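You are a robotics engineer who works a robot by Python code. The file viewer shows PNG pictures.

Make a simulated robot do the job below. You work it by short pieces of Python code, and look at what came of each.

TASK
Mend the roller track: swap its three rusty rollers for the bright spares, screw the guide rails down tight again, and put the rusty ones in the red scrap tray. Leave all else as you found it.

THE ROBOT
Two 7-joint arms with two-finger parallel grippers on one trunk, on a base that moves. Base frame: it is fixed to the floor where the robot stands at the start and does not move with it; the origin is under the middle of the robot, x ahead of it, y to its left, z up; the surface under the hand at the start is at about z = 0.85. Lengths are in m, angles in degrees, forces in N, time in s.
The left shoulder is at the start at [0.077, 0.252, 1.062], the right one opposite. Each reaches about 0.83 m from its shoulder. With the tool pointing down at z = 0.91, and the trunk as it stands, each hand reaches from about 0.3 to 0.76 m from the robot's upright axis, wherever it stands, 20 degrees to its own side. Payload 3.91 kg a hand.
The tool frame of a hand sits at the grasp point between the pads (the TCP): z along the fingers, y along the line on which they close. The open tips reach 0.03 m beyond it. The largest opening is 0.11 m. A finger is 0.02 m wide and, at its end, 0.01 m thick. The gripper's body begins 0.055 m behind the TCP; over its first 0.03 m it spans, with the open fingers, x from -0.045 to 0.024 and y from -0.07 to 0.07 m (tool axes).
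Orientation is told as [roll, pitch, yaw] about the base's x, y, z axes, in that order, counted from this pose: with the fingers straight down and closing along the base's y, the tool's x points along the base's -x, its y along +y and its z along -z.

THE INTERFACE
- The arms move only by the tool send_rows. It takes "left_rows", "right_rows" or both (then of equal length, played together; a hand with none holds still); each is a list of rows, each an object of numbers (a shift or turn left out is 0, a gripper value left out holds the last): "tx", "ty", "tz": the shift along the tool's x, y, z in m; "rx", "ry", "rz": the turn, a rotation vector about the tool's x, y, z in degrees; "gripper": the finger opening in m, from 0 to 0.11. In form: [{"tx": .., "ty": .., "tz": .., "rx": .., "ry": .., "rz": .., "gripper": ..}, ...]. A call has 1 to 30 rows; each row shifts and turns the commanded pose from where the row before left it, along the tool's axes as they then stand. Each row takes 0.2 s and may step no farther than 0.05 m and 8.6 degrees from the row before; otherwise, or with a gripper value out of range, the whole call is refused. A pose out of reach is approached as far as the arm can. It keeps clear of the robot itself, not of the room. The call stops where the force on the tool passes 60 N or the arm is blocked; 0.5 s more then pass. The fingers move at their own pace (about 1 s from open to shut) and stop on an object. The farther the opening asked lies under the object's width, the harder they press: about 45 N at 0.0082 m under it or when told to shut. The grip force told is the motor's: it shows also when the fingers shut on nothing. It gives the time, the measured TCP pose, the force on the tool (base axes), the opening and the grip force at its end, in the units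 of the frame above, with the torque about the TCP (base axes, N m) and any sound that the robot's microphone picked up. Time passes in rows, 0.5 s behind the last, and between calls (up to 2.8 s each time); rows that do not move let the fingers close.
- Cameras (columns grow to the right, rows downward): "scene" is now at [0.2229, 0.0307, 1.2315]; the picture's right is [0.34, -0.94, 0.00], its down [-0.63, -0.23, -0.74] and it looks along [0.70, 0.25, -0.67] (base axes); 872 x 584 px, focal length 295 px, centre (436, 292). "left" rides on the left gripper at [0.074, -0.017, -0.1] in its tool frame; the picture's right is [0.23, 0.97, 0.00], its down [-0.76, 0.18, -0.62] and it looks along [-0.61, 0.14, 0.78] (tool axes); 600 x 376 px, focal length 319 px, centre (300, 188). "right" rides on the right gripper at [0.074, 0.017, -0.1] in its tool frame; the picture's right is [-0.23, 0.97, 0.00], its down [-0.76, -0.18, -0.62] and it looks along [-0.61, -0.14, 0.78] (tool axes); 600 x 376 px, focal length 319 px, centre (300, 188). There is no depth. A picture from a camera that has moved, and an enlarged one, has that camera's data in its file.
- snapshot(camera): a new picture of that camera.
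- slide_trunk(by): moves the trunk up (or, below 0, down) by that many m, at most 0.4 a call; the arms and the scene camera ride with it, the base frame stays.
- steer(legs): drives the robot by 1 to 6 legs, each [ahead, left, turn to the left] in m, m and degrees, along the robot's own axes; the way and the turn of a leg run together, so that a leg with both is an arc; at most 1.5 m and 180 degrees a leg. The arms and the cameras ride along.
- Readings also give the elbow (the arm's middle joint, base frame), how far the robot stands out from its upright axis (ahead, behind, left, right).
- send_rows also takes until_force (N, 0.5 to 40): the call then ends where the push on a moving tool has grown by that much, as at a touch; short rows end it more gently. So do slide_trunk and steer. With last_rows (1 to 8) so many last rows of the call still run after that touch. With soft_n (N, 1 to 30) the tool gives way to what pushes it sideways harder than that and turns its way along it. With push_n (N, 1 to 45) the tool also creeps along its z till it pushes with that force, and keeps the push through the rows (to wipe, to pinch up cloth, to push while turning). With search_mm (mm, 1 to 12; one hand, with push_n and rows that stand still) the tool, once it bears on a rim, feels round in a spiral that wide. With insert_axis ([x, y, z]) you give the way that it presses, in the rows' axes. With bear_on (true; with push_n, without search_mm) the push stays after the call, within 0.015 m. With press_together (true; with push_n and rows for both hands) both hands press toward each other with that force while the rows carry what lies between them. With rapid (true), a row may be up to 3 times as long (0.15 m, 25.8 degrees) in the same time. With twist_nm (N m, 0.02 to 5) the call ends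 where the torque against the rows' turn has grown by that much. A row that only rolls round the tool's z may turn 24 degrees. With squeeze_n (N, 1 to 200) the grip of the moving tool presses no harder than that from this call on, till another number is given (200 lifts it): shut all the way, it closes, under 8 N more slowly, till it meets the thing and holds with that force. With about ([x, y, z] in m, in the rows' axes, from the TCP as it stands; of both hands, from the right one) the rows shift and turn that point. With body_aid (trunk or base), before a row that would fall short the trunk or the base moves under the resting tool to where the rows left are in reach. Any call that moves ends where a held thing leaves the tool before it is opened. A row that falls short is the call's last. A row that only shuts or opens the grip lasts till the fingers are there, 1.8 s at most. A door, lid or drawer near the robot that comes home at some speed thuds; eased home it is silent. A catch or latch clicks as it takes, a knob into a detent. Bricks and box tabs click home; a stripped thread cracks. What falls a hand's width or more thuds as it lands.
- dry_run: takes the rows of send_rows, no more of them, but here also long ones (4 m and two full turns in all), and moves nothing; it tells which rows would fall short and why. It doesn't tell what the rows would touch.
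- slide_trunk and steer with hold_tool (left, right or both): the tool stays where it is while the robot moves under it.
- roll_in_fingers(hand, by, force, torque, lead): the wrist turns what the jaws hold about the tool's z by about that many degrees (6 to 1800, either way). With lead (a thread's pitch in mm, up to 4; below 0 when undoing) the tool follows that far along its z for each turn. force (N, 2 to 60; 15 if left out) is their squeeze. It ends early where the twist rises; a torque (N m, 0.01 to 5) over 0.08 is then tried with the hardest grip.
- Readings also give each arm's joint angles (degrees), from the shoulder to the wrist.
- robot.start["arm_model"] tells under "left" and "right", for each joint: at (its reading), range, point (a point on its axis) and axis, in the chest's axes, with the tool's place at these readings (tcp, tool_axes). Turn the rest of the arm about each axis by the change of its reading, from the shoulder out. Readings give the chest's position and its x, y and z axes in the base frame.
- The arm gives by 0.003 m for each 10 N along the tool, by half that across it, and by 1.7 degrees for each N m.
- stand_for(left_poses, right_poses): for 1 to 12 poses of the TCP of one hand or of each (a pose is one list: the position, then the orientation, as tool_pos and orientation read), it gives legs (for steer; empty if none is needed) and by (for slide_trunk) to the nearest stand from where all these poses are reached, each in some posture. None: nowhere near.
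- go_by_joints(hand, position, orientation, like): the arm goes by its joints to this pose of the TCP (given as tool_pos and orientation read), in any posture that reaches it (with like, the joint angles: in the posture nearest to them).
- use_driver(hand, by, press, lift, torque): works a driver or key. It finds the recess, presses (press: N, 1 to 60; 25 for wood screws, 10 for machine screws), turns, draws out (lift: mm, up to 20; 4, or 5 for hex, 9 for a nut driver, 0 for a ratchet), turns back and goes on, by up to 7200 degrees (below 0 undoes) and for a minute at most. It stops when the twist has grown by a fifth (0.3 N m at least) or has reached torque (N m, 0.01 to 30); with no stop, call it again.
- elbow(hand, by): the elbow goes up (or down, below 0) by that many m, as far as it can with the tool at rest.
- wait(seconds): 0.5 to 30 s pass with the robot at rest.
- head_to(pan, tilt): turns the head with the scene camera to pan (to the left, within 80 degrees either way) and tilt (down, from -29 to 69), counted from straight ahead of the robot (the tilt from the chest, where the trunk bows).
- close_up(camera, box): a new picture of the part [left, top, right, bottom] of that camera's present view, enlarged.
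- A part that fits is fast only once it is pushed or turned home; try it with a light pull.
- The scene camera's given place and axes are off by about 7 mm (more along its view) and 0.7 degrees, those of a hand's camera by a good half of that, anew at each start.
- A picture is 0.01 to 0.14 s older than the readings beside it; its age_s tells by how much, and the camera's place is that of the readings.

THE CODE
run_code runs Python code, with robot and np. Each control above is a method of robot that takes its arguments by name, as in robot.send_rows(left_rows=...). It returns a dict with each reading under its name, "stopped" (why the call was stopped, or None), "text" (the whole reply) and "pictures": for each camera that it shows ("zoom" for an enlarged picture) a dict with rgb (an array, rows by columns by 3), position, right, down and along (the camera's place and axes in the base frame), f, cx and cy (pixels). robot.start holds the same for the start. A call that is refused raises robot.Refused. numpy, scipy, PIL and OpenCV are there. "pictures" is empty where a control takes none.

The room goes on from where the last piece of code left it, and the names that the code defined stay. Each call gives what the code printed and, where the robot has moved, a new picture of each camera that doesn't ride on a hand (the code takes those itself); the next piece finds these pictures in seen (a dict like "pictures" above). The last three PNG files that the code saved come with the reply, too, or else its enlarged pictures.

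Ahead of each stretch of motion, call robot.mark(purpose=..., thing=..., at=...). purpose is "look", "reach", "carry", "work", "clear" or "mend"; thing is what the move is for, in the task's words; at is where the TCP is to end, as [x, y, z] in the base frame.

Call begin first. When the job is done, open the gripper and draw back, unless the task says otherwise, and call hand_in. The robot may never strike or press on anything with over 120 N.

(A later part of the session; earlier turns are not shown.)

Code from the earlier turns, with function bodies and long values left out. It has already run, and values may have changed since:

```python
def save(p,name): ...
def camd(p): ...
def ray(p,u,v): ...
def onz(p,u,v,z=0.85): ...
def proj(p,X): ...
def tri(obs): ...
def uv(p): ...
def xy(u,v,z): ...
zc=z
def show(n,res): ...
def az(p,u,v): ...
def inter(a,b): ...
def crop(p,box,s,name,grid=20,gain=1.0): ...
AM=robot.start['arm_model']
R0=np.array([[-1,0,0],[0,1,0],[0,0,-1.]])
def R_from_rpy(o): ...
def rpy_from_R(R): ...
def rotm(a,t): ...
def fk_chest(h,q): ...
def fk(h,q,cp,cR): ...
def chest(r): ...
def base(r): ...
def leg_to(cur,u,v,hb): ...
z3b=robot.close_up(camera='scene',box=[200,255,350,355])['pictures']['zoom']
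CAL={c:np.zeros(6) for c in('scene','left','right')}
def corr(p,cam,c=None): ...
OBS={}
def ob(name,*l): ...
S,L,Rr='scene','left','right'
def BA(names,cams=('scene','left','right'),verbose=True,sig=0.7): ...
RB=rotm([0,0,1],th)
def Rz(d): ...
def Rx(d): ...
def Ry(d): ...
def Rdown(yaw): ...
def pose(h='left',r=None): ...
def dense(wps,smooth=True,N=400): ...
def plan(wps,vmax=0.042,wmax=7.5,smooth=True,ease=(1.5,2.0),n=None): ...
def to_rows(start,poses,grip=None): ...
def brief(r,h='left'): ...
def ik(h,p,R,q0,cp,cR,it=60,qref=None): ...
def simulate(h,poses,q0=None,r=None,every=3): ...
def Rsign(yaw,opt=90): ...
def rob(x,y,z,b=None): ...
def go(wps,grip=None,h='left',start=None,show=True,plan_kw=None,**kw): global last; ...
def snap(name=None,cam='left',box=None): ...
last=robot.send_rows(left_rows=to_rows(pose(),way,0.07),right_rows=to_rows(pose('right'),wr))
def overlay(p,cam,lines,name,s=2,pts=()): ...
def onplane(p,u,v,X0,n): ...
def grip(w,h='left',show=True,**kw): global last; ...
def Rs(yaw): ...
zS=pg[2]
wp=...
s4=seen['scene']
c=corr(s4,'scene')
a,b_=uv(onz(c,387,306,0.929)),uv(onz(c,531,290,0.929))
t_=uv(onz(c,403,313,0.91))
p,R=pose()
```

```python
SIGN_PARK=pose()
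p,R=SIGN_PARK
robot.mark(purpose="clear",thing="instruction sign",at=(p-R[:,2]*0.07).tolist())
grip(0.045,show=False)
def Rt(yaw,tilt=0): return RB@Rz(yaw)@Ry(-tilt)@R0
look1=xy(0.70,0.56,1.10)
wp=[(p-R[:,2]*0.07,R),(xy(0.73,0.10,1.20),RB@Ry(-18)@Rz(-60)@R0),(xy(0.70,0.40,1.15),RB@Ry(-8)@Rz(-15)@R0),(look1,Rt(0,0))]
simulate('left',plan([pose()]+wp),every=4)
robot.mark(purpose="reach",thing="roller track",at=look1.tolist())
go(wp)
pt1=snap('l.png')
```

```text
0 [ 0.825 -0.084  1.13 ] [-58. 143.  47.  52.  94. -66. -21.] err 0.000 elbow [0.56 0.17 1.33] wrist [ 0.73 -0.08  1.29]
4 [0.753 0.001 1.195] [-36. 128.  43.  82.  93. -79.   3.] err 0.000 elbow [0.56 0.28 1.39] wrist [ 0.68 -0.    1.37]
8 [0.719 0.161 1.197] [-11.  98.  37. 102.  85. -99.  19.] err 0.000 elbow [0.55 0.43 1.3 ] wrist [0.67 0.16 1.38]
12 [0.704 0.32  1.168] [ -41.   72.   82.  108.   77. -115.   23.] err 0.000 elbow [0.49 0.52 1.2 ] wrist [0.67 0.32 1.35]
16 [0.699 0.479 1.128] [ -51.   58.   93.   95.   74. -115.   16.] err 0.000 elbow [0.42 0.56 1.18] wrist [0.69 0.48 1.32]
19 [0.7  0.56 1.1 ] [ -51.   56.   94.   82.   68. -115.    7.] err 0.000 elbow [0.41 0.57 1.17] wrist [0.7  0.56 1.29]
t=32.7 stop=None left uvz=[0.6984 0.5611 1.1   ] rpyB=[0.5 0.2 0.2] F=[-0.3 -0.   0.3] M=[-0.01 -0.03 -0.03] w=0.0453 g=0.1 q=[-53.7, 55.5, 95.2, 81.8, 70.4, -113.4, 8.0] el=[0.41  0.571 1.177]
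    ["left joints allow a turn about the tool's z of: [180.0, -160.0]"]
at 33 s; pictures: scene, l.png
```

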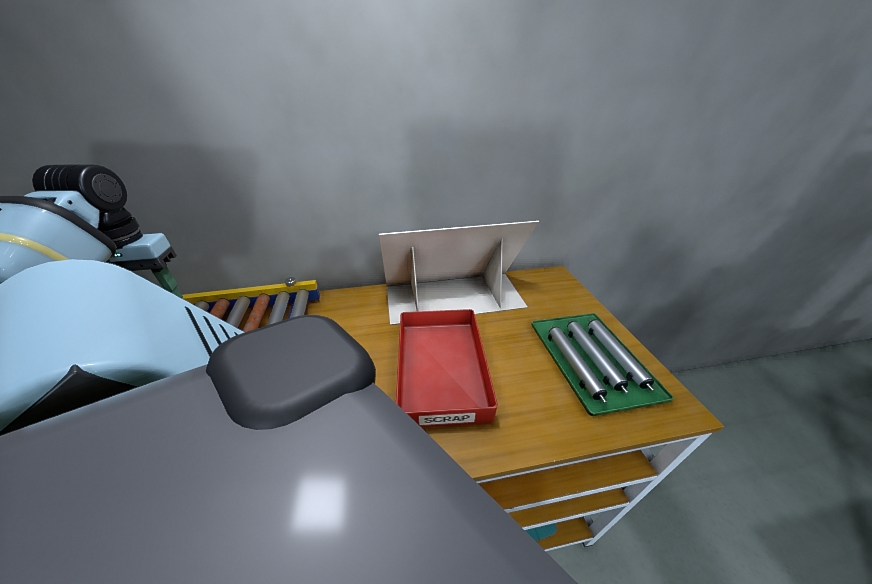

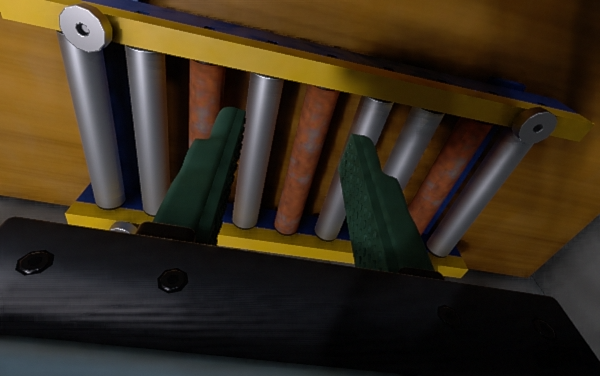

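```python
zt1a=snap('a.png',box=[0,0,240,150])
zt1b=snap('b.png',box=[380,70,600,290])
zt1c=snap('c.png',box=[40,130,360,290])
print(last['text'])
```

```text
clock: 32.7
left_tool_pos: [0.5592, 0.6999, 1.1]
left_orientation: [0.5, 0.2, 12.8]
left_ft_force: [-0.3, -0.1, 0.3]
left_moment: [0.0, -0.03, -0.03]
left_width: 0.0453
left_finger_force: 0.1
left_joint angles: [-53.7, 55.5, 95.2, 81.8, 70.4, -113.4, 8.0]
left_elbow: [0.2755, 0.6468, 1.1769]
right_tool_pos: [0.0815, -0.2513, 1.2212]
right_orientation: [0.2, 0.1, -62.5]
right_ft_force: [-0.1, -0.2, -0.1]
right_moment: [0.0, -0.01, 0.02]
right_width: 0.1101
right_finger_force: 0.2
right_joint angles: [121.2, 57.9, -81.6, 123.5, -66.1, 104.6, -90.6]
right_elbow: [-0.1954, -0.3601, 1.3201]
left joints allow a turn about the tool's z of: [180.0, -160.0]
trunk travel left (down, up): [-0.501, 0.013]
robot x, y, heading: [0.0074, 0.157, -42.7]
stands out: [0.38, 0.28, 0.825, 0.585]
chest position: [0.0034, 0.1591, 1.2502]
chest axes: [[0.7221, -0.6656, -0.1885], [0.6778, 0.7353, 0.0001], [0.1386, -0.1279, 0.9821]]
head pan, tilt: [44.9, 36.2]
at 33 s; pictures: a.png, b.png, c.png
```

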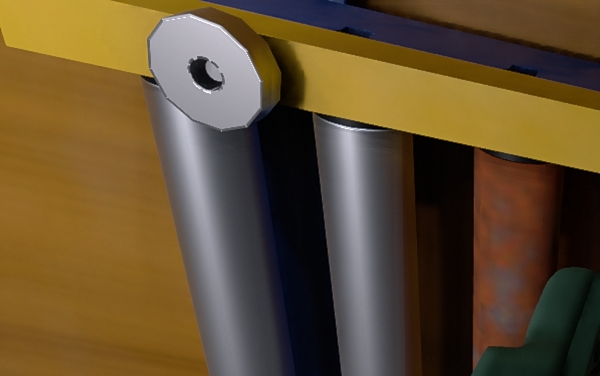

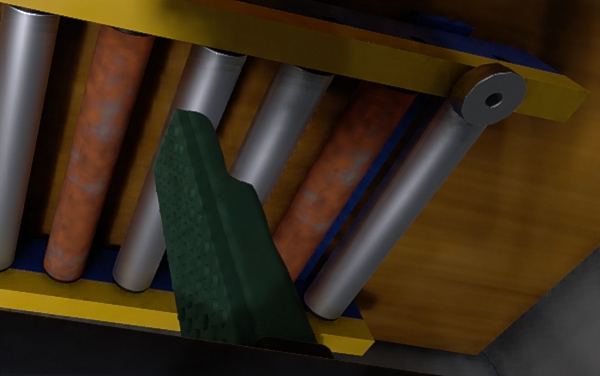

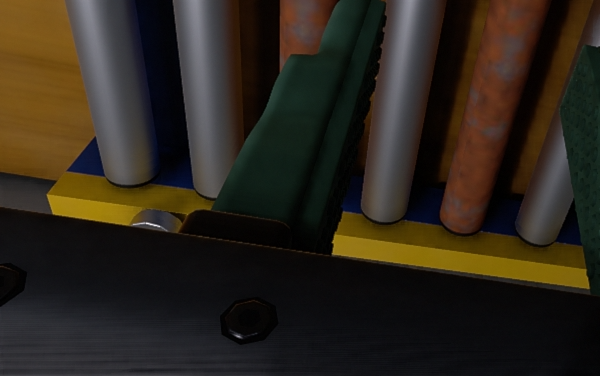

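```python
ob('railFRb',(L,zt1c,51,214));ob('railFRf',(L,zt1c,47,195))
P=BA(list(OBS),verbose=False);print(CAL,uv(P['railFRb']),uv(P['railFRf']),uv(P['nutFR']))
ca,cb,cc,c1=[corr(x,'left') for x in (zt1a,zt1b,zt1c,pt1)]
for zz in (0.937,0.943):
    print(zz,'NR',uv(onz(ca,206,73,zz)),'NL',uv(onz(cb,493,100,zz)),'dia',np.linalg.norm(onz(ca,149,39,zz)-onz(ca,262,110,zz)))
print('near rail R end',uv(onz(ca,5,45,0.924)),'L end',uv(onz(cb,566,122,0.924)),uv(onz(cb,589,92,0.924)))
print('far rail L end',uv(onz(cb,376,341,0.924)),uv(onz(cb,362,356,0.924)))
for n,(l,r_) in {'1':((78,130),(117,135)),'2':((134,120),(166,122)),'4':((244,130),(273,135)),'5':((294,140),(322,147)),'9':((455,215),(474,229))}.items():
    a,b_=uv(onz(c1,*l,0.901)),uv(onz(c1,*r_,0.901));print(n,(a+b_)/2,b_[1]-a[1])
POST=np.array([[0.33,0.640],[0.368,0.640]])
def clear_post(pts,tcp=None):
    "min distance (bench plane) of the arm's skeleton from the shelf corner region"
    A=[uv(x) for x in (pts[1],pts[3],pts[5])];best=[]
    def dist(x): return np.hypot(max(0,x[0]-0.368),max(0,0.640-x[1]))
    de=dist(A[1])
    dl=min(dist(A[i]+(A[i+1]-A[i])*t) for i in (0,1) for t in np.linspace(0,1,15))
    return de,dl
def simulate(h,poses,q0=None,r=None,every=3,ch=None):
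    r=r or last;q=q0 if q0 is not None else r[h+'_joint angles'];cp,cR=ch or chest(r);m=[9,9,9,0]
    for i,(p,R) in enumerate(poses):
        q,e,pts=ik(h,p,R,q,cp,cR);de,dl=clear_post(pts)
        m=[min(m[0],de),min(m[1],dl),min(m[2],pts[3][2]),max(m[3],e)]
        if every and (i%every==0 or i==len(poses)-1): print(i,np.round(uv(p),3),np.round(q),'err %.3f'%e,'elbow',np.round(uv(pts[3]),2),'post %.3f %.3f'%(de,dl))
    if every is not None: print('min post elbow %.3f link %.3f, min elbow z %.2f, max err %.4f'%tuple(m))
    simulate.m=m
    return q
q=simulate('left',plan([pose(),(xy(0.79,0.548,1.0),Rt(0,0))]),every=1)
```

```text
{'scene': array([-0.0008,  0.0058,  0.0065, -0.2426, -0.0194,  0.3822]), 'left': array([ 0.0033,  0.0017,  0.0036, -0.0135,  0.0821,  0.0335]), 'right': array([-0.0017,  0.0014, -0.0091,  0.0654,  0.0347, -0.0931])} [0.9583 0.3406 0.9253] [0.942  0.3405 0.9233] [0.9474 0.4074 0.9427]
0.937 NR [0.7204 0.4031 0.937 ] NL [0.7137 0.7952 0.937 ] dia 0.032240442053028034
0.943 NR [0.7183 0.4063 0.943 ] NL [0.7117 0.7896 0.943 ] dia 0.031505699839253935
near rail R end [0.7307 0.3373 0.924 ] L end [0.7204 0.8591 0.924 ] [0.7011 0.857  0.924 ]
far rail L end [0.9299 0.8643 0.924 ] [0.9507 0.864  0.924 ]
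1 [0.8352 0.3811 0.901 ] 0.038641201721693164
2 [0.809 0.435 0.901] 0.03161474503987649
4 [0.7968 0.545  0.901 ] 0.030567959904820197
5 [0.7978 0.599  0.901 ] 0.03158484041860887
9 [0.8663 0.8296 0.901 ] 0.038644123287986165
0 [0.71  0.559 1.088] [ -51.   57.   92.   79.   68. -112.    7.] err 0.000 elbow [0.42 0.56 1.17] post 0.092 0.092
1 [0.735 0.556 1.06 ] [ -45.   60.   85.   73.   65. -109.    4.] err 0.000 elbow [0.44 0.55 1.16] post 0.115 0.115
2 [0.761 0.552 1.031] [ -40.   63.   78.   65.   64. -103.    2.] err 0.000 elbow [0.46 0.53 1.16] post 0.139 0.139
3 [0.781 0.549 1.009] [-37.  67.  71.  57.  66. -98.   0.] err 0.000 elbow [0.48 0.52 1.17] post 0.160 0.160
4 [0.79  0.548 1.   ] [-35.  68.  67.  53.  67. -96.  -1.] err 0.000 elbow [0.48 0.51 1.17] post 0.170 0.170
min post elbow 0.092 link 0.092, min elbow z 1.16, max err 0.0001
at 33 s; pictures: none, as the robot has not moved
```

```python
TR0=dict(NR=xy(0.7185,0.4063,0.943),NL=xy(0.7117,0.79,0.943),FR=xy(0.9474,0.4074,0.943))
preT=xy(0.79,0.545,0.99)
robot.mark(purpose="reach",thing="roller track",at=preT.tolist())
go([(preT,Rt(1,0))],grip=0.044)
pt2=snap('l.png')
```

```text
t=34.3 stop=None left uvz=[0.7878 0.5462 0.9922] rpyB=[ 0.1 -0.1  1.1] F=[ 0.3  0.8 -0.4] M=[-0.03  0.01  0.03] w=0.0441 g=0.1 q=[-45.2, 69.6, 65.5, 53.8, 75.5, -90.1, 2.3] el=[0.481 0.524 1.188]
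    ["left joints allow a turn about the tool's z of: [170.0, -170.0]"]
at 34 s; pictures: scene, l.png
```

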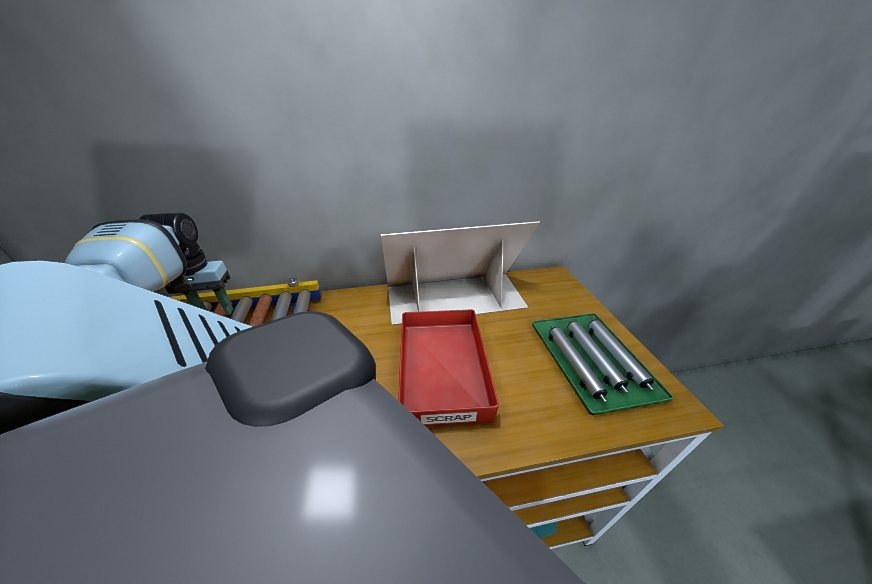

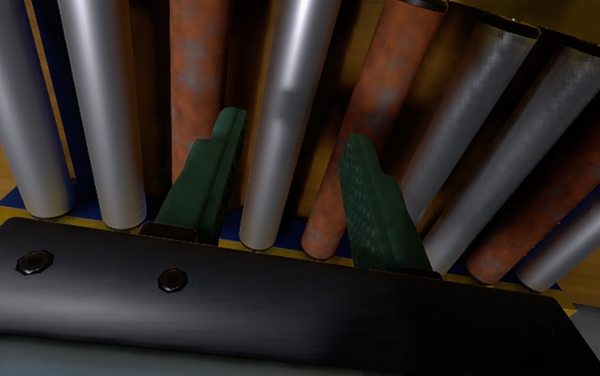

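```python
c=corr(pt2,'left')
for l,r_ in (((280,5),(336,10)),((256,120),(304,122)),((240,235),(277,238))):
    a,b_=uv(onz(c,*l,0.901)),uv(onz(c,*r_,0.901));print((a+b_)/2,b_[1]-a[1])
def swivel(pts):
    S_,E,W=pts[1],pts[3],pts[5];a=(W-S_)/np.linalg.norm(W-S_)
    up=np.array([0,0,1.])-a*a[2];up/=np.linalg.norm(up);lf=np.cross(up,a)
    return np.degrees(np.arctan2((E-S_)@lf,(E-S_)@up))
def ik_sw(h,p,R,psi,q0,ch=None,steps=25):
    cp,cR=ch or chest(last);q,e,pts=ik(h,p,R,q0,cp,cR);rg=np.array(AM[h]['range'])
    for _ in range(120):
        d=psi-swivel(pts)
        if abs(d)<0.5: break
        pc,Rc,pts,axs=fk(h,q,cp,cR)
        J=np.array([np.r_[np.cross(a,pc-o),0.2*a] for o,a in zip(pts,axs)]).T
        n=np.linalg.svd(J)[2][-1]
        g=(swivel(fk(h,q+n*0.1,cp,cR)[2])-swivel(pts))/0.1
        st=np.clip(d/g,-4,4);q2=q+n*st
        if (q2<rg[:,0]+2).any() or (q2>rg[:,1]-2).any(): break
        q,e,pts=ik(h,p,R,q2,cp,cR)
    return q,swivel(pts),pts
def trk(c,phi): return lambda a,b,z=0: xy(c[0],c[1],0)+RB@Rz(phi)@np.array([a,b,z])
C0,PHI0=(0.829,0.599),1.0
C1,PHI1=(0.61,0.415),-10.0
ga=(-0.04,-0.054)
q0=last['left_joint angles']
print(swivel(fk('left',q0,*chest(last))[2]))
for psi in (60,30,10):
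    q,s_,pts=ik_sw('left',*pose(),psi,q0);print(psi,np.round(q),round(s_),np.round(uv(pts[3]),3))
    drag=[pose(),(trk(C0,PHI0)(*ga,0.922),Rt(PHI0)),(trk(C1,PHI1)(*ga,0.922),Rt(PHI1))]
    simulate('left',plan(drag,smooth=False),q,every=3)
```

```text
[0.7467 0.5445 0.901 ] 0.02883856790023409
[0.8136 0.5438 0.901 ] 0.030385498550485224
[0.9246 0.5484 0.901 ] 0.031455202342984157
102.76489422464722
60 [-64.  72.  70.  55.  88. -83.   4.] 88 [0.481 0.53  1.218]
0 [0.788 0.546 0.974] [-63.  72.  65.  53.  91. -80.   3.] err 0.000 elbow [0.48 0.53 1.22] post 0.163 0.163
3 [0.731 0.499 0.922] [-64.  63.  60.  77.  87. -73.  16.] err 0.000 elbow [0.44 0.56 1.2 ] post 0.110 0.110
6 [0.632 0.423 0.922] [-65.  51.  61. 108.  76. -77.  33.] err 0.000 elbow [0.38 0.59 1.19] post 0.054 0.054
9 [0.561 0.369 0.922] [-65.  48.  57. 126.  69. -79.  44.] err 0.000 elbow [0.36 0.59 1.18] post 0.046 0.046
min post elbow 0.046 link 0.046, min elbow z 1.18, max err 0.0001
30 [-64.  72.  70.  55.  88. -83.   4.] 88 [0.481 0.53  1.218]
0 [0.788 0.546 0.974] [-63.  72.  65.  53.  91. -80.   3.] err 0.000 elbow [0.48 0.53 1.22] post 0.163 0.163
3 [0.731 0.499 0.922] [-64.  63.  60.  77.  87. -73.  16.] err 0.000 elbow [0.44 0.56 1.2 ] post 0.110 0.110
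6 [0.632 0.423 0.922] [-65.  51.  61. 108.  76. -77.  33.] err 0.000 elbow [0.38 0.59 1.19] post 0.054 0.054
9 [0.561 0.369 0.922] [-65.  48.  57. 126.  69. -79.  44.] err 0.000 elbow [0.36 0.59 1.18] post 0.046 0.046
min post elbow 0.046 link 0.046, min elbow z 1.18, max err 0.0001
10 [-64.  72.  70.  55.  88. -83.   4.] 88 [0.481 0.53  1.218]
0 [0.788 0.546 0.974] [-63.  72.  65.  53.  91. -80.   3.] err 0.000 elbow [0.48 0.53 1.22] post 0.163 0.163
3 [0.731 0.499 0.922] [-64.  63.  60.  77.  87. -73.  16.] err 0.000 elbow [0.44 0.56 1.2 ] post 0.110 0.110
6 [0.632 0.423 0.922] [-65.  51.  61. 108.  76. -77.  33.] err 0.000 elbow [0.38 0.59 1.19] post 0.054 0.054
9 [0.561 0.369 0.922] [-65.  48.  57. 126.  69. -79.  44.] err 0.000 elbow [0.36 0.59 1.18] post 0.046 0.046
min post elbow 0.046 link 0.046, min elbow z 1.18, max err 0.0001
at 34 s; pictures: none, as the robot has not moved
```

```python
def chest_at(u,v,hb,r=None):
    r=r or last;cp,cR=chest(r);b=base(r)
    D=Rz(hb+12.6-b[2]);return xy(u,v,0)+D@(cp-np.array([b[0],b[1],0])),D@cR
def psi_range(p,R,ch,q0=(-20,55,60,80,60,-95,10)):
    q,e,pts=ik('left',p,R,q0,*ch,it=150)
    if e>1e-3: return 'unreach %.3f'%e
    qa,sa,pa=ik_sw('left',p,R,30,q,ch);qb,sb,pb=ik_sw('left',p,R,170,q,ch)
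    return 'd=%.3f psi %d..%d post %.2f..%.2f elz %.2f..%.2f qa %s qb %s'%(np.linalg.norm(pts[5]-pts[1]),sa,sb,clear_post(pa)[1],clear_post(pb)[1],pa[3][2],pb[3][2],np.round(qa).astype(int),np.round(qb).astype(int))
T1=trk(C1,PHI1)
keys=dict(FL=(T1(.115,.192,.958),Rt(0)),NL=(T1(-.115,.192,.958),Rt(0)),NR=(T1(-.115,-.192,.958),Rt(0)),FR=(T1(.115,-.192,.958),Rt(0)),r8=(T1(0,.1635,.922),Rt(-10,15)),r3=(T1(0,-.109,.922),Rt(-10,15)),railN=(T1(-.175,0.02,.89),Rt(80)),railF=(T1(.18,.02,.89),Rt(80)),sp3=(xy(.57,-.44,.9),Rt(0,15)))
for st in ((0.045,0.075,-55),(0.045,-0.04,-55),(0.045,-0.07,-45)):
    ch=chest_at(*st);print(st,'shoulder',uv(ch[0]+ch[1]@np.array([0.02,.252,0])))
    for k,(p,R) in keys.items(): print('  ',k,psi_range(p,R,ch))
```

```text
(0.045, 0.075, -55) shoulder [0.2587 0.2097 1.2502]
   FL d=0.631 psi 74..169 post 0.22..0.27 elz 1.21..1.14 qa [-63  72  57  32 102 -77 -20] qb [ -1  65  91  32  10 -97 -34]
   NL d=0.506 psi 101..139 post 0.06..0.10 elz 1.16..1.05 qa [-62  25  83  87  74 -90 -12] qb [ -35   25  100   87   44 -113  -26]
   NR unreach 0.027
   FR d=0.443 psi 84..129 post 0.24..0.27 elz 1.22..1.05 qa [-62  76  59 104  82 -78  56] qb [  -6   50   37  104   54 -111   43]
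   r8 d=0.521 psi 91..169 post 0.09..0.19 elz 1.17..1.00 qa [-64  35  71  83  82 -65 -16] qb [  -6   32  102   83   23 -106  -46]
   r3 d=0.336 psi 89..157 post 0.11..0.31 elz 1.17..0.94 qa [-64  41  57 128  56 -69  42] qb [  -8   11   67  128   27 -113   -3]
   railN d=0.357 psi 93..137 post 0.14..0.19 elz 1.14..0.98 qa [-63   8  64 123  63 -81  92] qb [ -27   -2   87  123   40 -113   67]
   railF d=0.591 psi 61..169 post 0.26..0.35 elz 1.22..1.04 qa [-64  81  41  57 107 -61  90] qb [  19   46   64   57   10 -103   65]
   sp3 unreach 0.060
(0.045, -0.04, -55) shoulder [0.2587 0.0947 1.2502]
   FL unreach 0.046
   NL d=0.604 psi 102..170 post 0.12..0.15 elz 1.17..1.09 qa [-63  36  87  51  75 -87 -37] qb [ -29   44  127   51   10 -106  -58]
   NR d=0.274 psi 98..120 post 0.23..0.29 elz 1.15..1.05 qa [-63  19  67 140  67 -92  37] qb [ -43   11   72  140   59 -111   27]
   FR d=0.457 psi 88..131 post 0.28..0.33 elz 1.20..1.05 qa [-64  61  65 100  80 -81  39] qb [ -17   45   57  100   52 -112   25]
   r8 d=0.609 psi 88..170 post 0.18..0.21 elz 1.18..1.08 qa [-63  44  71  48  96 -66 -44] qb [-21  46 117  48  23 -94 -60]
   r3 d=0.388 psi 93..160 post 0.23..0.36 elz 1.15..0.95 qa [-63  28  65 117  65 -68  15] qb [  -8   13   85  117   30 -112  -23]
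   railN d=0.447 psi 92..142 post 0.19..0.19 elz 1.15..0.99 qa [-64   9  71 103  70 -79  72] qb [ -26    7  101  103   37 -112   48]
   railF d=0.638 psi 29..169 post 0.40..0.41 elz 1.19..1.13 qa [ -1  85 -50  24 147 -64  57] qb [ 15  63  73  24  10 -87  52]
   sp3 d=0.618 psi 37..170 post 0.55..0.55 elz 1.23..1.08 qa [ 101    3 -144   42  118  -56   89] qb [ 64  -4 -15  42  -4 -90  67]
(0.045, -0.07, -45) shoulder [0.2321 0.0998 1.2502]
   FL unreach 0.058
   NL d=0.612 psi 96..170 post 0.12..0.15 elz 1.19..1.10 qa [-62  51  78  47  81 -84 -36] qb [ -19   53  113   47   10 -104  -56]
   NR d=0.292 psi 96..121 post 0.22..0.27 elz 1.16..1.05 qa [-62  35  64 137  69 -90  40] qb [ -40   24   63  137   59 -111   29]
   FR d=0.481 psi 83..134 post 0.28..0.34 elz 1.22..1.05 qa [-62  77  59  94  85 -77  37] qb [   0   50   39   94   49 -112   23]
   r8 d=0.620 psi 75..169 post 0.18..0.21 elz 1.20..1.09 qa [-64  61  58  42 109 -61 -46] qb [ -9  55 101  42  23 -90 -59]
   r3 d=0.405 psi 91..162 post 0.22..0.36 elz 1.17..0.95 qa [-62  43  61 113  67 -66  17] qb [  -1   19   73  113   27 -112  -23]
   railN d=0.454 psi 92..144 post 0.19..0.19 elz 1.15..0.99 qa [-63  23  67 101  71 -79  74] qb [ -23   15   90  101   36 -112   50]
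   railF unreach 0.012
   sp3 d=0.634 psi 39..170 post 0.54..0.54 elz 1.20..1.11 qa [  96   -8 -142   29  120  -60   81] qb [ 70 -12 -18  29  -4 -83  65]
at 34 s; pictures: none, as the robot has not moved
```

```python
C1,PHI1=(0.60,0.415),-10.0
gT=xy(0.79,0.544,0.922)
robot.mark(purpose="reach",thing="roller track",at=gT.tolist())
go([(gT+[0,0,0.03],Rt(1))],show=False)
go([(gT,Rt(1))],until_force=8,plan_kw=dict(vmax=0.01,ease=(0,0)))
if not last['stopped']:
    grip(0.0)
    pt3=snap('l.png')
```

```text
t=36.6 stop=None left uvz=[0.7874 0.543  0.921 ] rpyB=[-0.4 -0.   1.1] F=[-0.4  0.6  0.9] M=[-0.   -0.01 -0.02] w=0.0441 g=0.1 q=[-36.0, 69.1, 47.8, 49.0, 79.5, -80.5, 0.8] el=[0.485 0.516 1.168]
    ["left joints allow a turn about the tool's z of: [170.0, -170.0]"]
t=37.4 stop=None left uvz=[0.7873 0.5435 0.9207] rpyB=[-0.3  0.   1.2] F=[0.3 0.1 0.3] M=[ 0.03 -0.03  0.03] w=0.0311 g=44.9 q=[-36.0, 69.1, 47.8, 48.9, 79.5, -80.5, 0.8] el=[0.486 0.513 1.166]
    ["left joints allow a turn about the tool's z of: [170.0, -170.0]"]
at 37 s; pictures: scene, l.png
```

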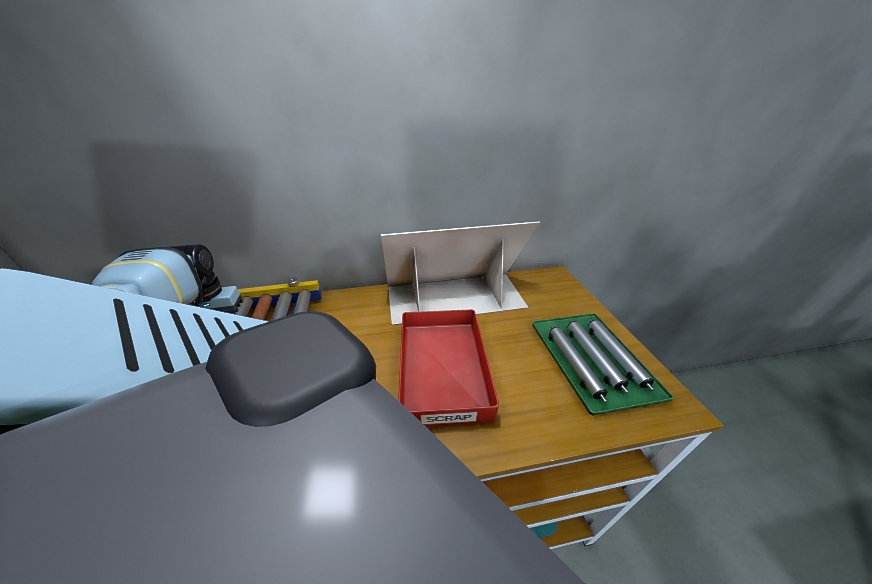

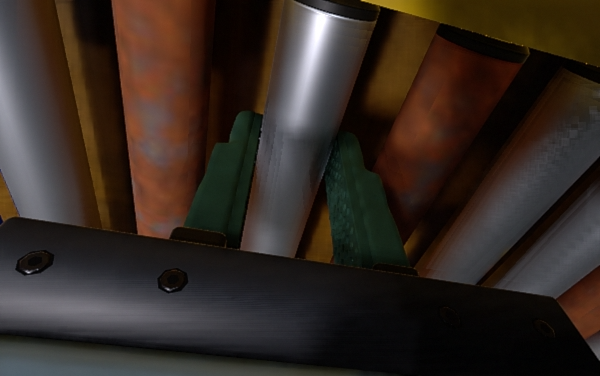

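```python
TRK_GRASP0=pose()
T1=trk(C1,PHI1)
robot.mark(purpose="work",thing="roller track, pulled forward",at=T1(-0.042,-0.0545,0.921).tolist())
p,R=pose()
go([(p+xy(-0.04,-0.015,0),R)],until_force=32,plan_kw=dict(vmax=0.01,ease=(0,0)))
pt4=snap('l.png')
```

```text
t=38.8 stop=stopped in row 3 (left hand): the force on the tool changed by as much as was asked; the commanded pose now lies on the row's line, as far along as the tool got left uvz=[0.7848 0.5435 0.9226] rpyB=[ 0.8 -2.2  1. ] F=[ 5.8  5.5 -3.3] M=[ 0.13 -0.26 -0.06] w=0.0311 g=45.7 q=[-39.4, 66.3, 52.5, 55.1, 76.0, -79.8, 4.0] el=[0.47  0.523 1.163]
    ["left joints allow a turn about the tool's z of: [170.0, -170.0]", "stopped in row 3 (left hand): the force on the tool changed by as much as was asked; the commanded pose now lies on the row's line, as far along as the tool got"]
at 39 s; pictures: scene, l.png
```

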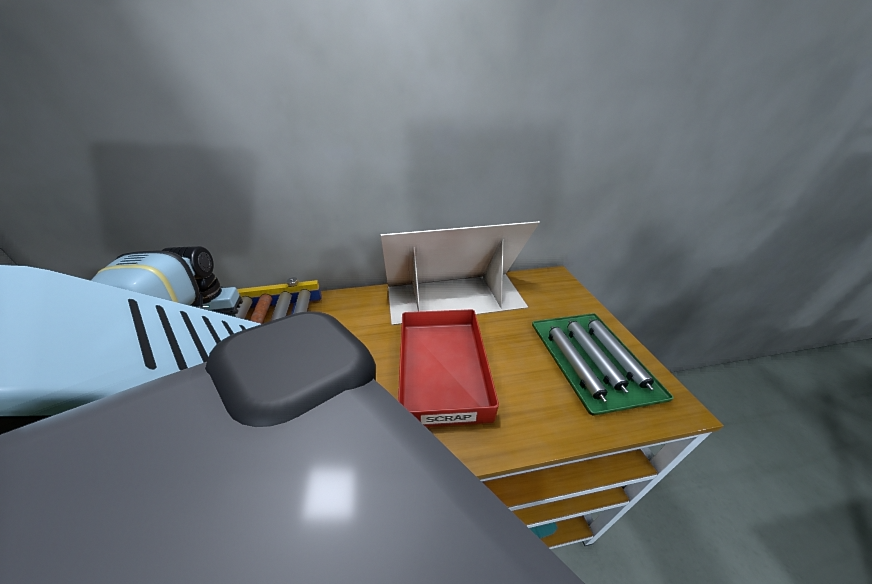

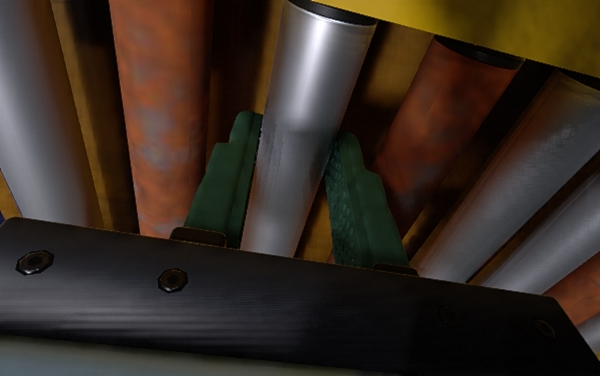

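```python
z5b=snap('a.png','scene',[200,255,350,355])
c=corr(z5b,'scene');c0=corr(z3b,'scene')
print('before: rail corner',proj(c,onz(c0,686,150,0.924)),'nut',proj(c,onz(c0,539,147,0.943)),'bench edge',proj(c,onz(c0,860,196,0.851)),proj(c,onz(c0,720,209,0.851)))
crop(zt1b,(380,0,600,140),4,'b.png',gain=2.0)
crop(zc,(220,300,620,520),2.2,'c.png',gain=1.8,grid=50)
```

```text
before: rail corner [682.8572 148.4831] nut [535.3395 145.4565] bench edge [857.5251 194.585 ] [717.1541 207.586 ]
at 39 s; pictures: a.png, b.png, c.png
```

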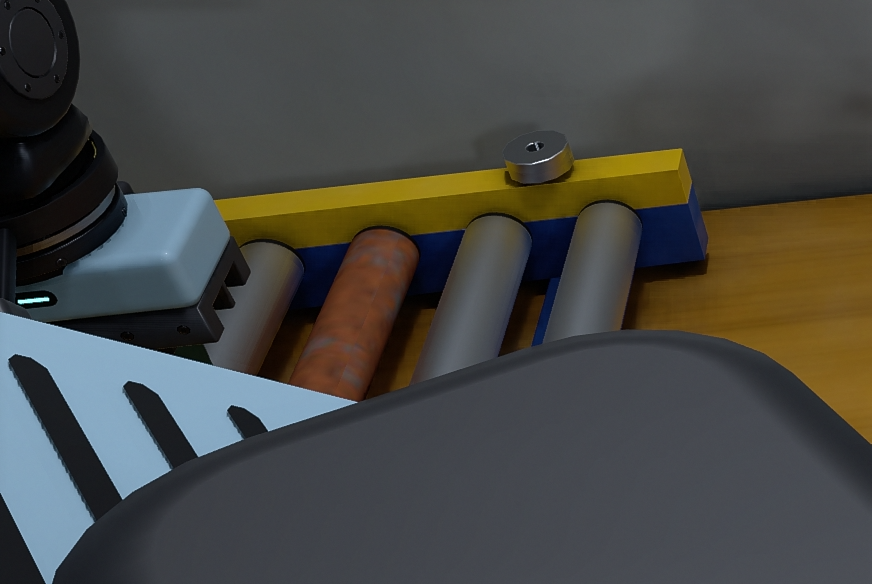

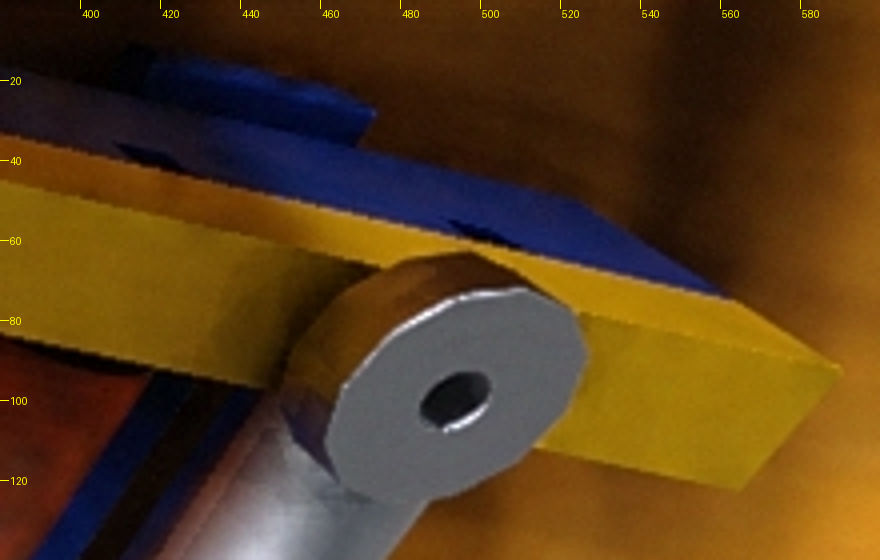

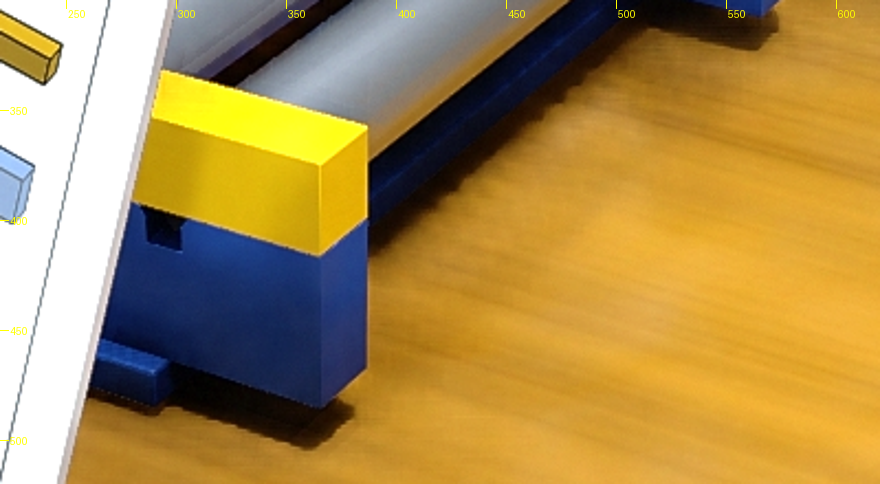

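```python
p,R=pose()
go([(np.r_[TRK_GRASP0[0][:2],0.936],TRK_GRASP0[1])],until_force=40,plan_kw=dict(vmax=0.004,ease=(0,0)))
z6b=snap('a.png','scene',[200,255,350,355])
pt5=snap('l.png')
```

```text
t=39.9 stop=None left uvz=[0.7845 0.5432 0.9226] rpyB=[-0.4  0.2  1.2] F=[  4.8  -0.  -28.7] M=[ 0.07 -0.38 -0.07] w=0.0311 g=45.7 q=[-37.8, 67.8, 50.8, 51.6, 78.1, -81.7, 2.0] el=[0.477 0.519 1.167]
    ["left joints allow a turn about the tool's z of: [170.0, -170.0]"]
at 40 s; pictures: scene, a.png, l.png
```

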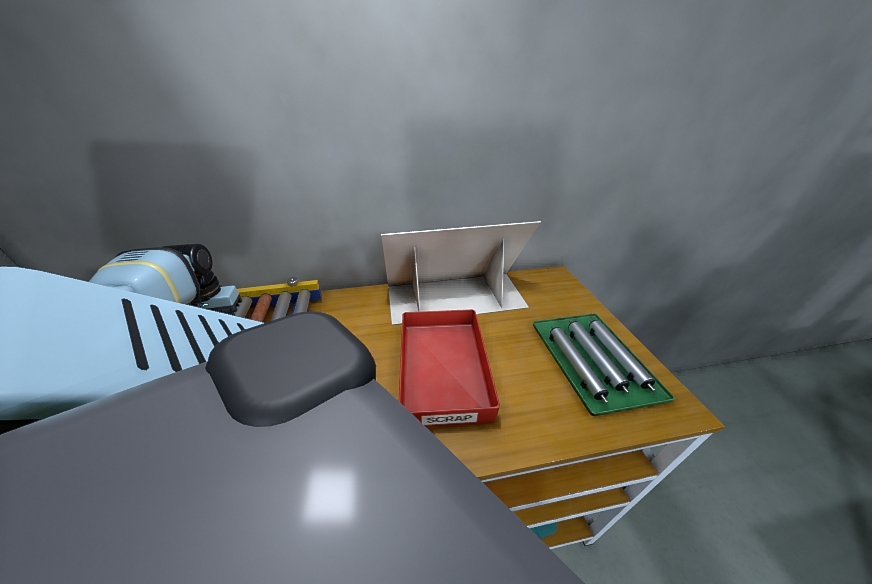

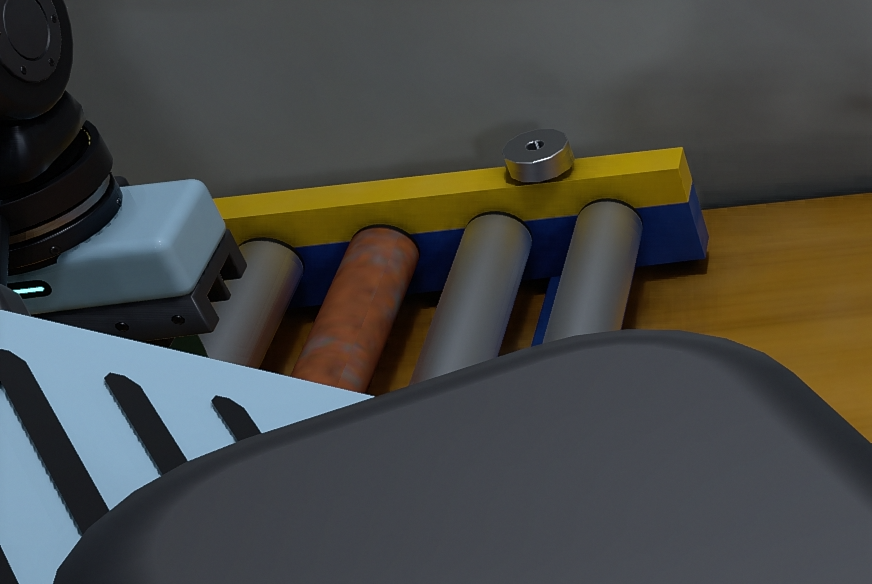

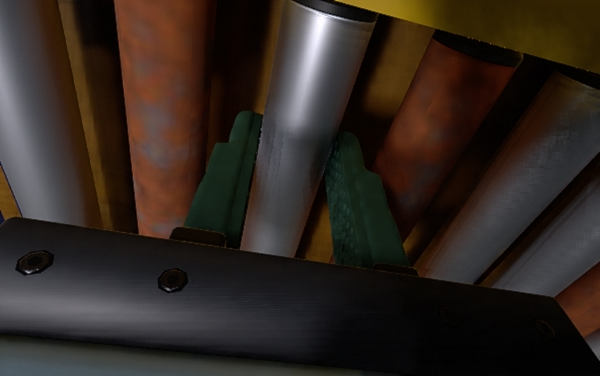

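```python
p,R=pose()
go([(p+xy(-0.03,0,0),R)],until_force=30,plan_kw=dict(vmax=0.006,ease=(0,0)))
z7b=snap('a.png','scene',[200,255,350,355])
```

```text
t=41.6 stop=None left uvz=[0.7621 0.5414 0.9236] rpyB=[-0.4 -0.1  0. ] F=[ 19.8   3.3 -33.3] M=[ 0.13 -0.61 -0.75] w=0.0312 g=44.7 q=[-42.9, 62.0, 58.3, 62.0, 74.7, -83.8, 4.7] el=[0.45  0.543 1.159]
    ["left joints allow a turn about the tool's z of: [180.0, -170.0]"]
at 42 s; pictures: scene, a.png
```

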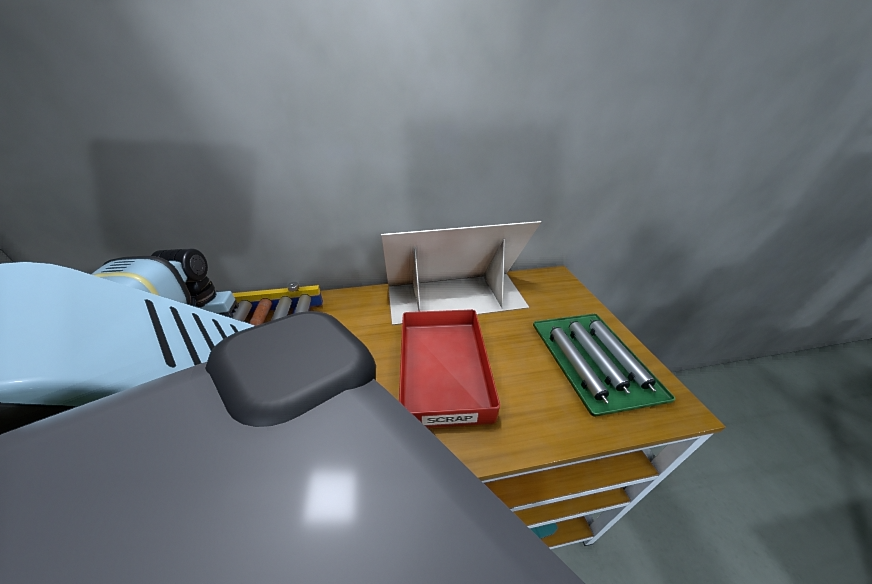

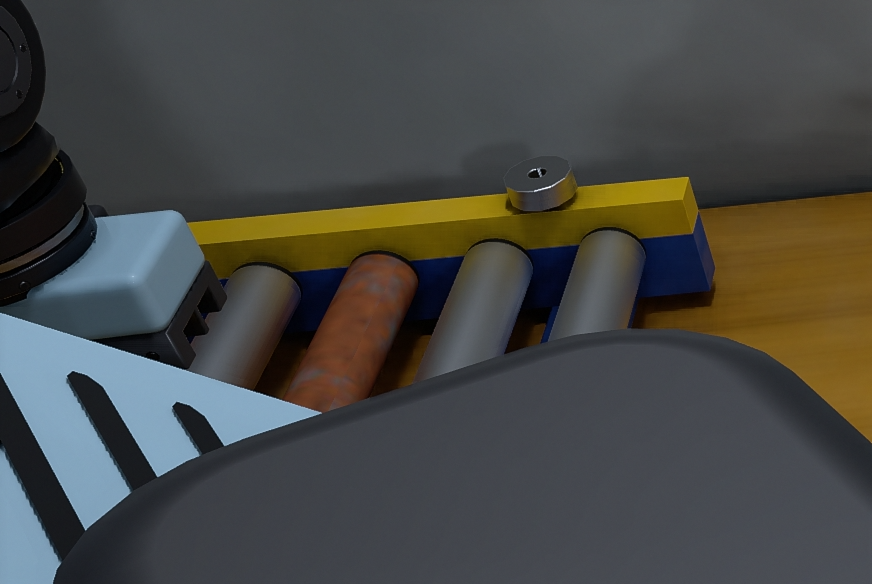

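```python
def drive(u,v,**kw):
    global last
    l=leg_to(base(last),u,v,0)
    last=robot.steer(legs=[l],**kw); brief(last); print('base',uv(np.array([*base(last)[:2],0])),base(last)[2]-12.6)
drive(0.045,0.08,until_force=38)
pt6=snap('l.png')
```

```text
t=45.9 stop=stopped in leg 1: the force on the tool changed by as much as was asked; the commanded pose now lies on the row's line, as far along as the tool got left uvz=[0.7551 0.5179 0.9235] rpyB=[2.  1.2 1.2] F=[ 2.4  0.2 -2.4] M=[ 0.01 -0.02 -0.01] w=0.0311 g=45.3 q=[-43.7, 62.1, 58.1, 60.9, 73.5, -84.6, 5.2] el=[0.453 0.503 1.16 ]
    ["stopped in leg 1: the force on the tool changed by as much as was asked; the commanded pose now lies on the row's line, as far along as the tool got"]
base [0.0385 0.1121 0.    ] -55.300000000000004
at 46 s; pictures: scene, l.png
```

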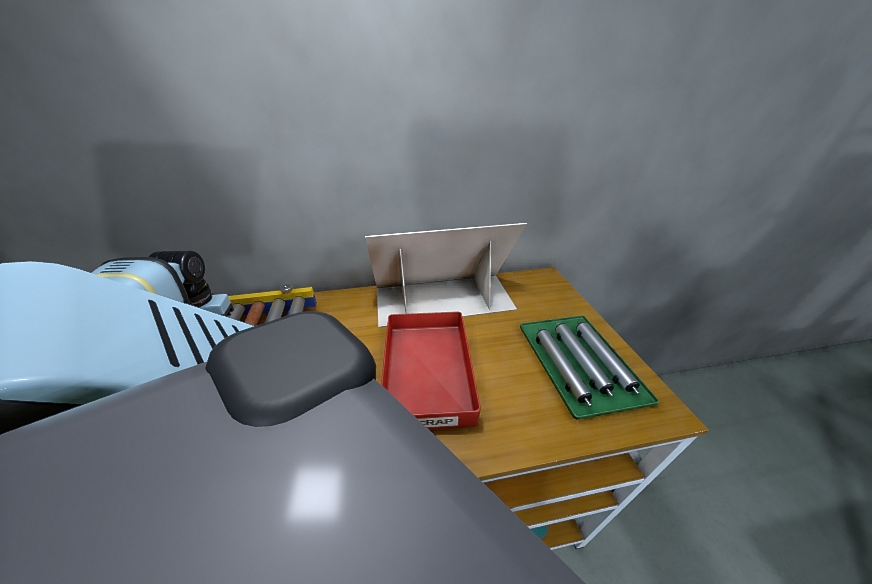

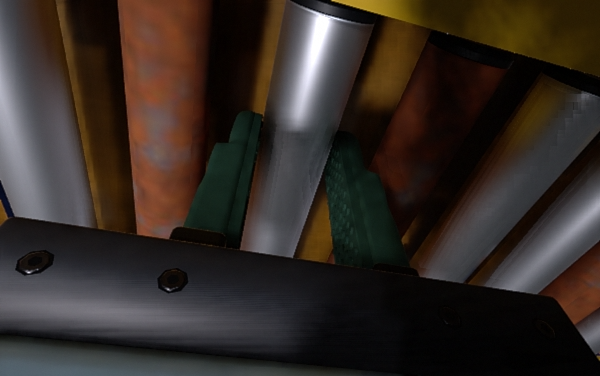

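```python
ga=(-0.044,-0.0545)
gEnd=T1(*ga,0.9235);print(uv(gEnd))
p,R=pose()
print(swivel(fk('left',last['left_joint angles'],*chest(last))[2]))
simulate('left',plan([(p,R),(gEnd,Rt(PHI1))]),every=2)
ch=chest_at(0.05,0.08,-55.3)
simulate('left',plan([(p,R),(gEnd,Rt(PHI1))]),every=2,ch=ch)
```

```text
[0.5472 0.369  0.9235]
99.0114579124874
0 [0.741 0.508 0.924] [-46.  59.  60.  67.  73. -85.   8.] err 0.000 elbow [0.44 0.51 1.15] post 0.148 0.148
2 [0.678 0.463 0.924] [-51.  49.  63.  91.  70. -88.  17.] err 0.000 elbow [0.38 0.54 1.14] post 0.105 0.105
4 [0.614 0.417 0.924] [-53.  41.  63. 110.  68. -89.  25.] err 0.000 elbow [0.34 0.55 1.13] post 0.091 0.091
6 [0.558 0.377 0.924] [-55.  36.  60. 124.  65. -90.  31.] err 0.000 elbow [0.31 0.55 1.13] post 0.086 0.086
7 [0.547 0.369 0.924] [-55.  35.  59. 126.  64. -90.  32.] err 0.000 elbow [0.3  0.55 1.13] post 0.085 0.085
min post elbow 0.085 link 0.085, min elbow z 1.13, max err 0.0000
0 [0.741 0.508 0.924] [-47.  57.  63.  65.  72. -85.   3.] err 0.000 elbow [0.44 0.49 1.15] post 0.171 0.171
2 [0.678 0.463 0.924] [-53.  46.  66.  89.  70. -88.  12.] err 0.000 elbow [0.38 0.51 1.14] post 0.129 0.129
4 [0.614 0.417 0.924] [-55.  37.  65. 109.  68. -89.  19.] err 0.000 elbow [0.33 0.52 1.13] post 0.118 0.118
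6 [0.558 0.377 0.924] [-57.  31.  63. 123.  65. -89.  25.] err 0.000 elbow [0.29 0.53 1.13] post 0.114 0.114
7 [0.547 0.369 0.924] [-57.  30.  62. 126.  65. -89.  26.] err 0.000 elbow [0.28 0.53 1.13] post 0.114 0.114
min post elbow 0.114 link 0.114, min elbow z 1.13, max err 0.0000
at 46 s; pictures: none, as the robot has not moved
```

```python
drive(0.05,0.078,hold_tool='left')
p,R=pose()
R1=Rt(0)
pe=gEnd+xy(-0.003,-0.002,0.011)
wp=[(p+xy(-0.004,-0.003,0.0135),R1),(pe,Rt(PHI1))]
simulate('left',plan([(p,R)]+wp,smooth=False),every=0)
if simulate.m[0]>0.108:
    go([wp[0]],plan_kw=dict(vmax=0.008,ease=(0,0)))
```

```text
t=47.4 stop=None left uvz=[0.7551 0.5179 0.9235] rpyB=[2.1 1.2 1.3] F=[ 3.9  1.7 -2. ] M=[ 0.07 -0.01 -0.04] w=0.0311 g=44.7 q=[-45.5, 60.2, 61.6, 58.2, 72.6, -84.7, 0.1] el=[0.455 0.474 1.156]
base [0.0535 0.0778 0.    ] -55.300000000000004
min post elbow 0.117 link 0.117, min elbow z 1.13, max err 0.0001
t=48.1 stop=None left uvz=[0.7542 0.5175 0.925 ] rpyB=[0.6 0.  0.6] F=[ 12.6   5.7 -30. ] M=[ 0.16 -0.19  0.27] w=0.0312 g=44.7 q=[-46.3, 58.2, 64.1, 60.9, 72.7, -84.7, -0.4] el=[0.446 0.48  1.153]
    ["left joints allow a turn about the tool's z of: [170.0, -180.0]"]
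at 48 s; pictures: scene
```

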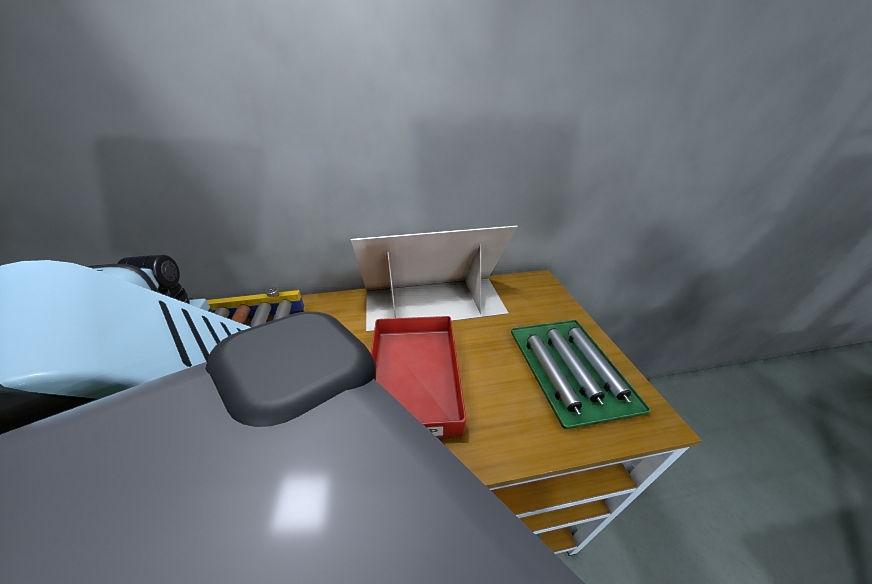

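```python
mid=(wp[0][0]+(pe-wp[0][0])*0.65,Rt(PHI1*0.65))
go([mid],start=wp[0],plan_kw=dict(vmax=0.016))
pt7=snap('l.png')
```

```text
t=49.6 stop=stopped in row 6 (left hand): the held thing left the tool; the commanded pose is now the measured one left uvz=[0.7127 0.4839 0.9387] rpyB=[ 0.6 -0.4 -2.1] F=[ 0.1 -1.3  0.3] M=[ 0.01 -0.01 -0.01] w=0.0 g=33.2 q=[-47.7, 49.2, 69.5, 79.8, 68.9, -90.2, 5.6] el=[0.403 0.496 1.136]
    ["left joints allow a turn about the tool's z of: [180.0, -190.0]", 'stopped in row 6 (left hand): the held thing left the tool; the commanded pose is now the measured one']
at 50 s; pictures: scene, l.png
```

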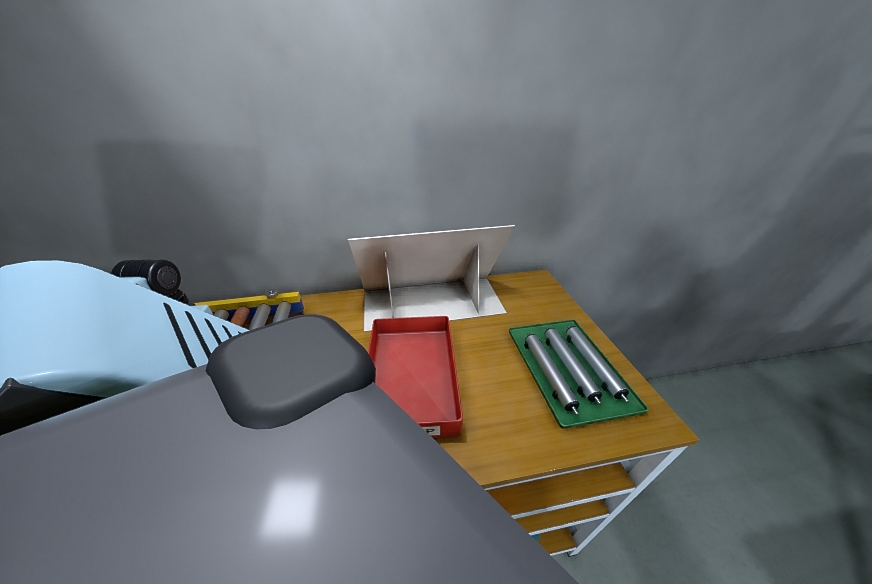

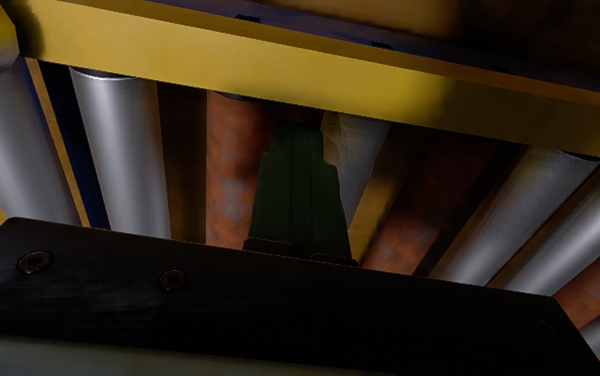

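```python
z8b=snap('a.png','scene',[180,265,330,365])
crop(pt7,(0,0,600,280),1.6,'b.png',gain=2.2,grid=50)
```

```text
at 50 s; pictures: a.png, b.png
```

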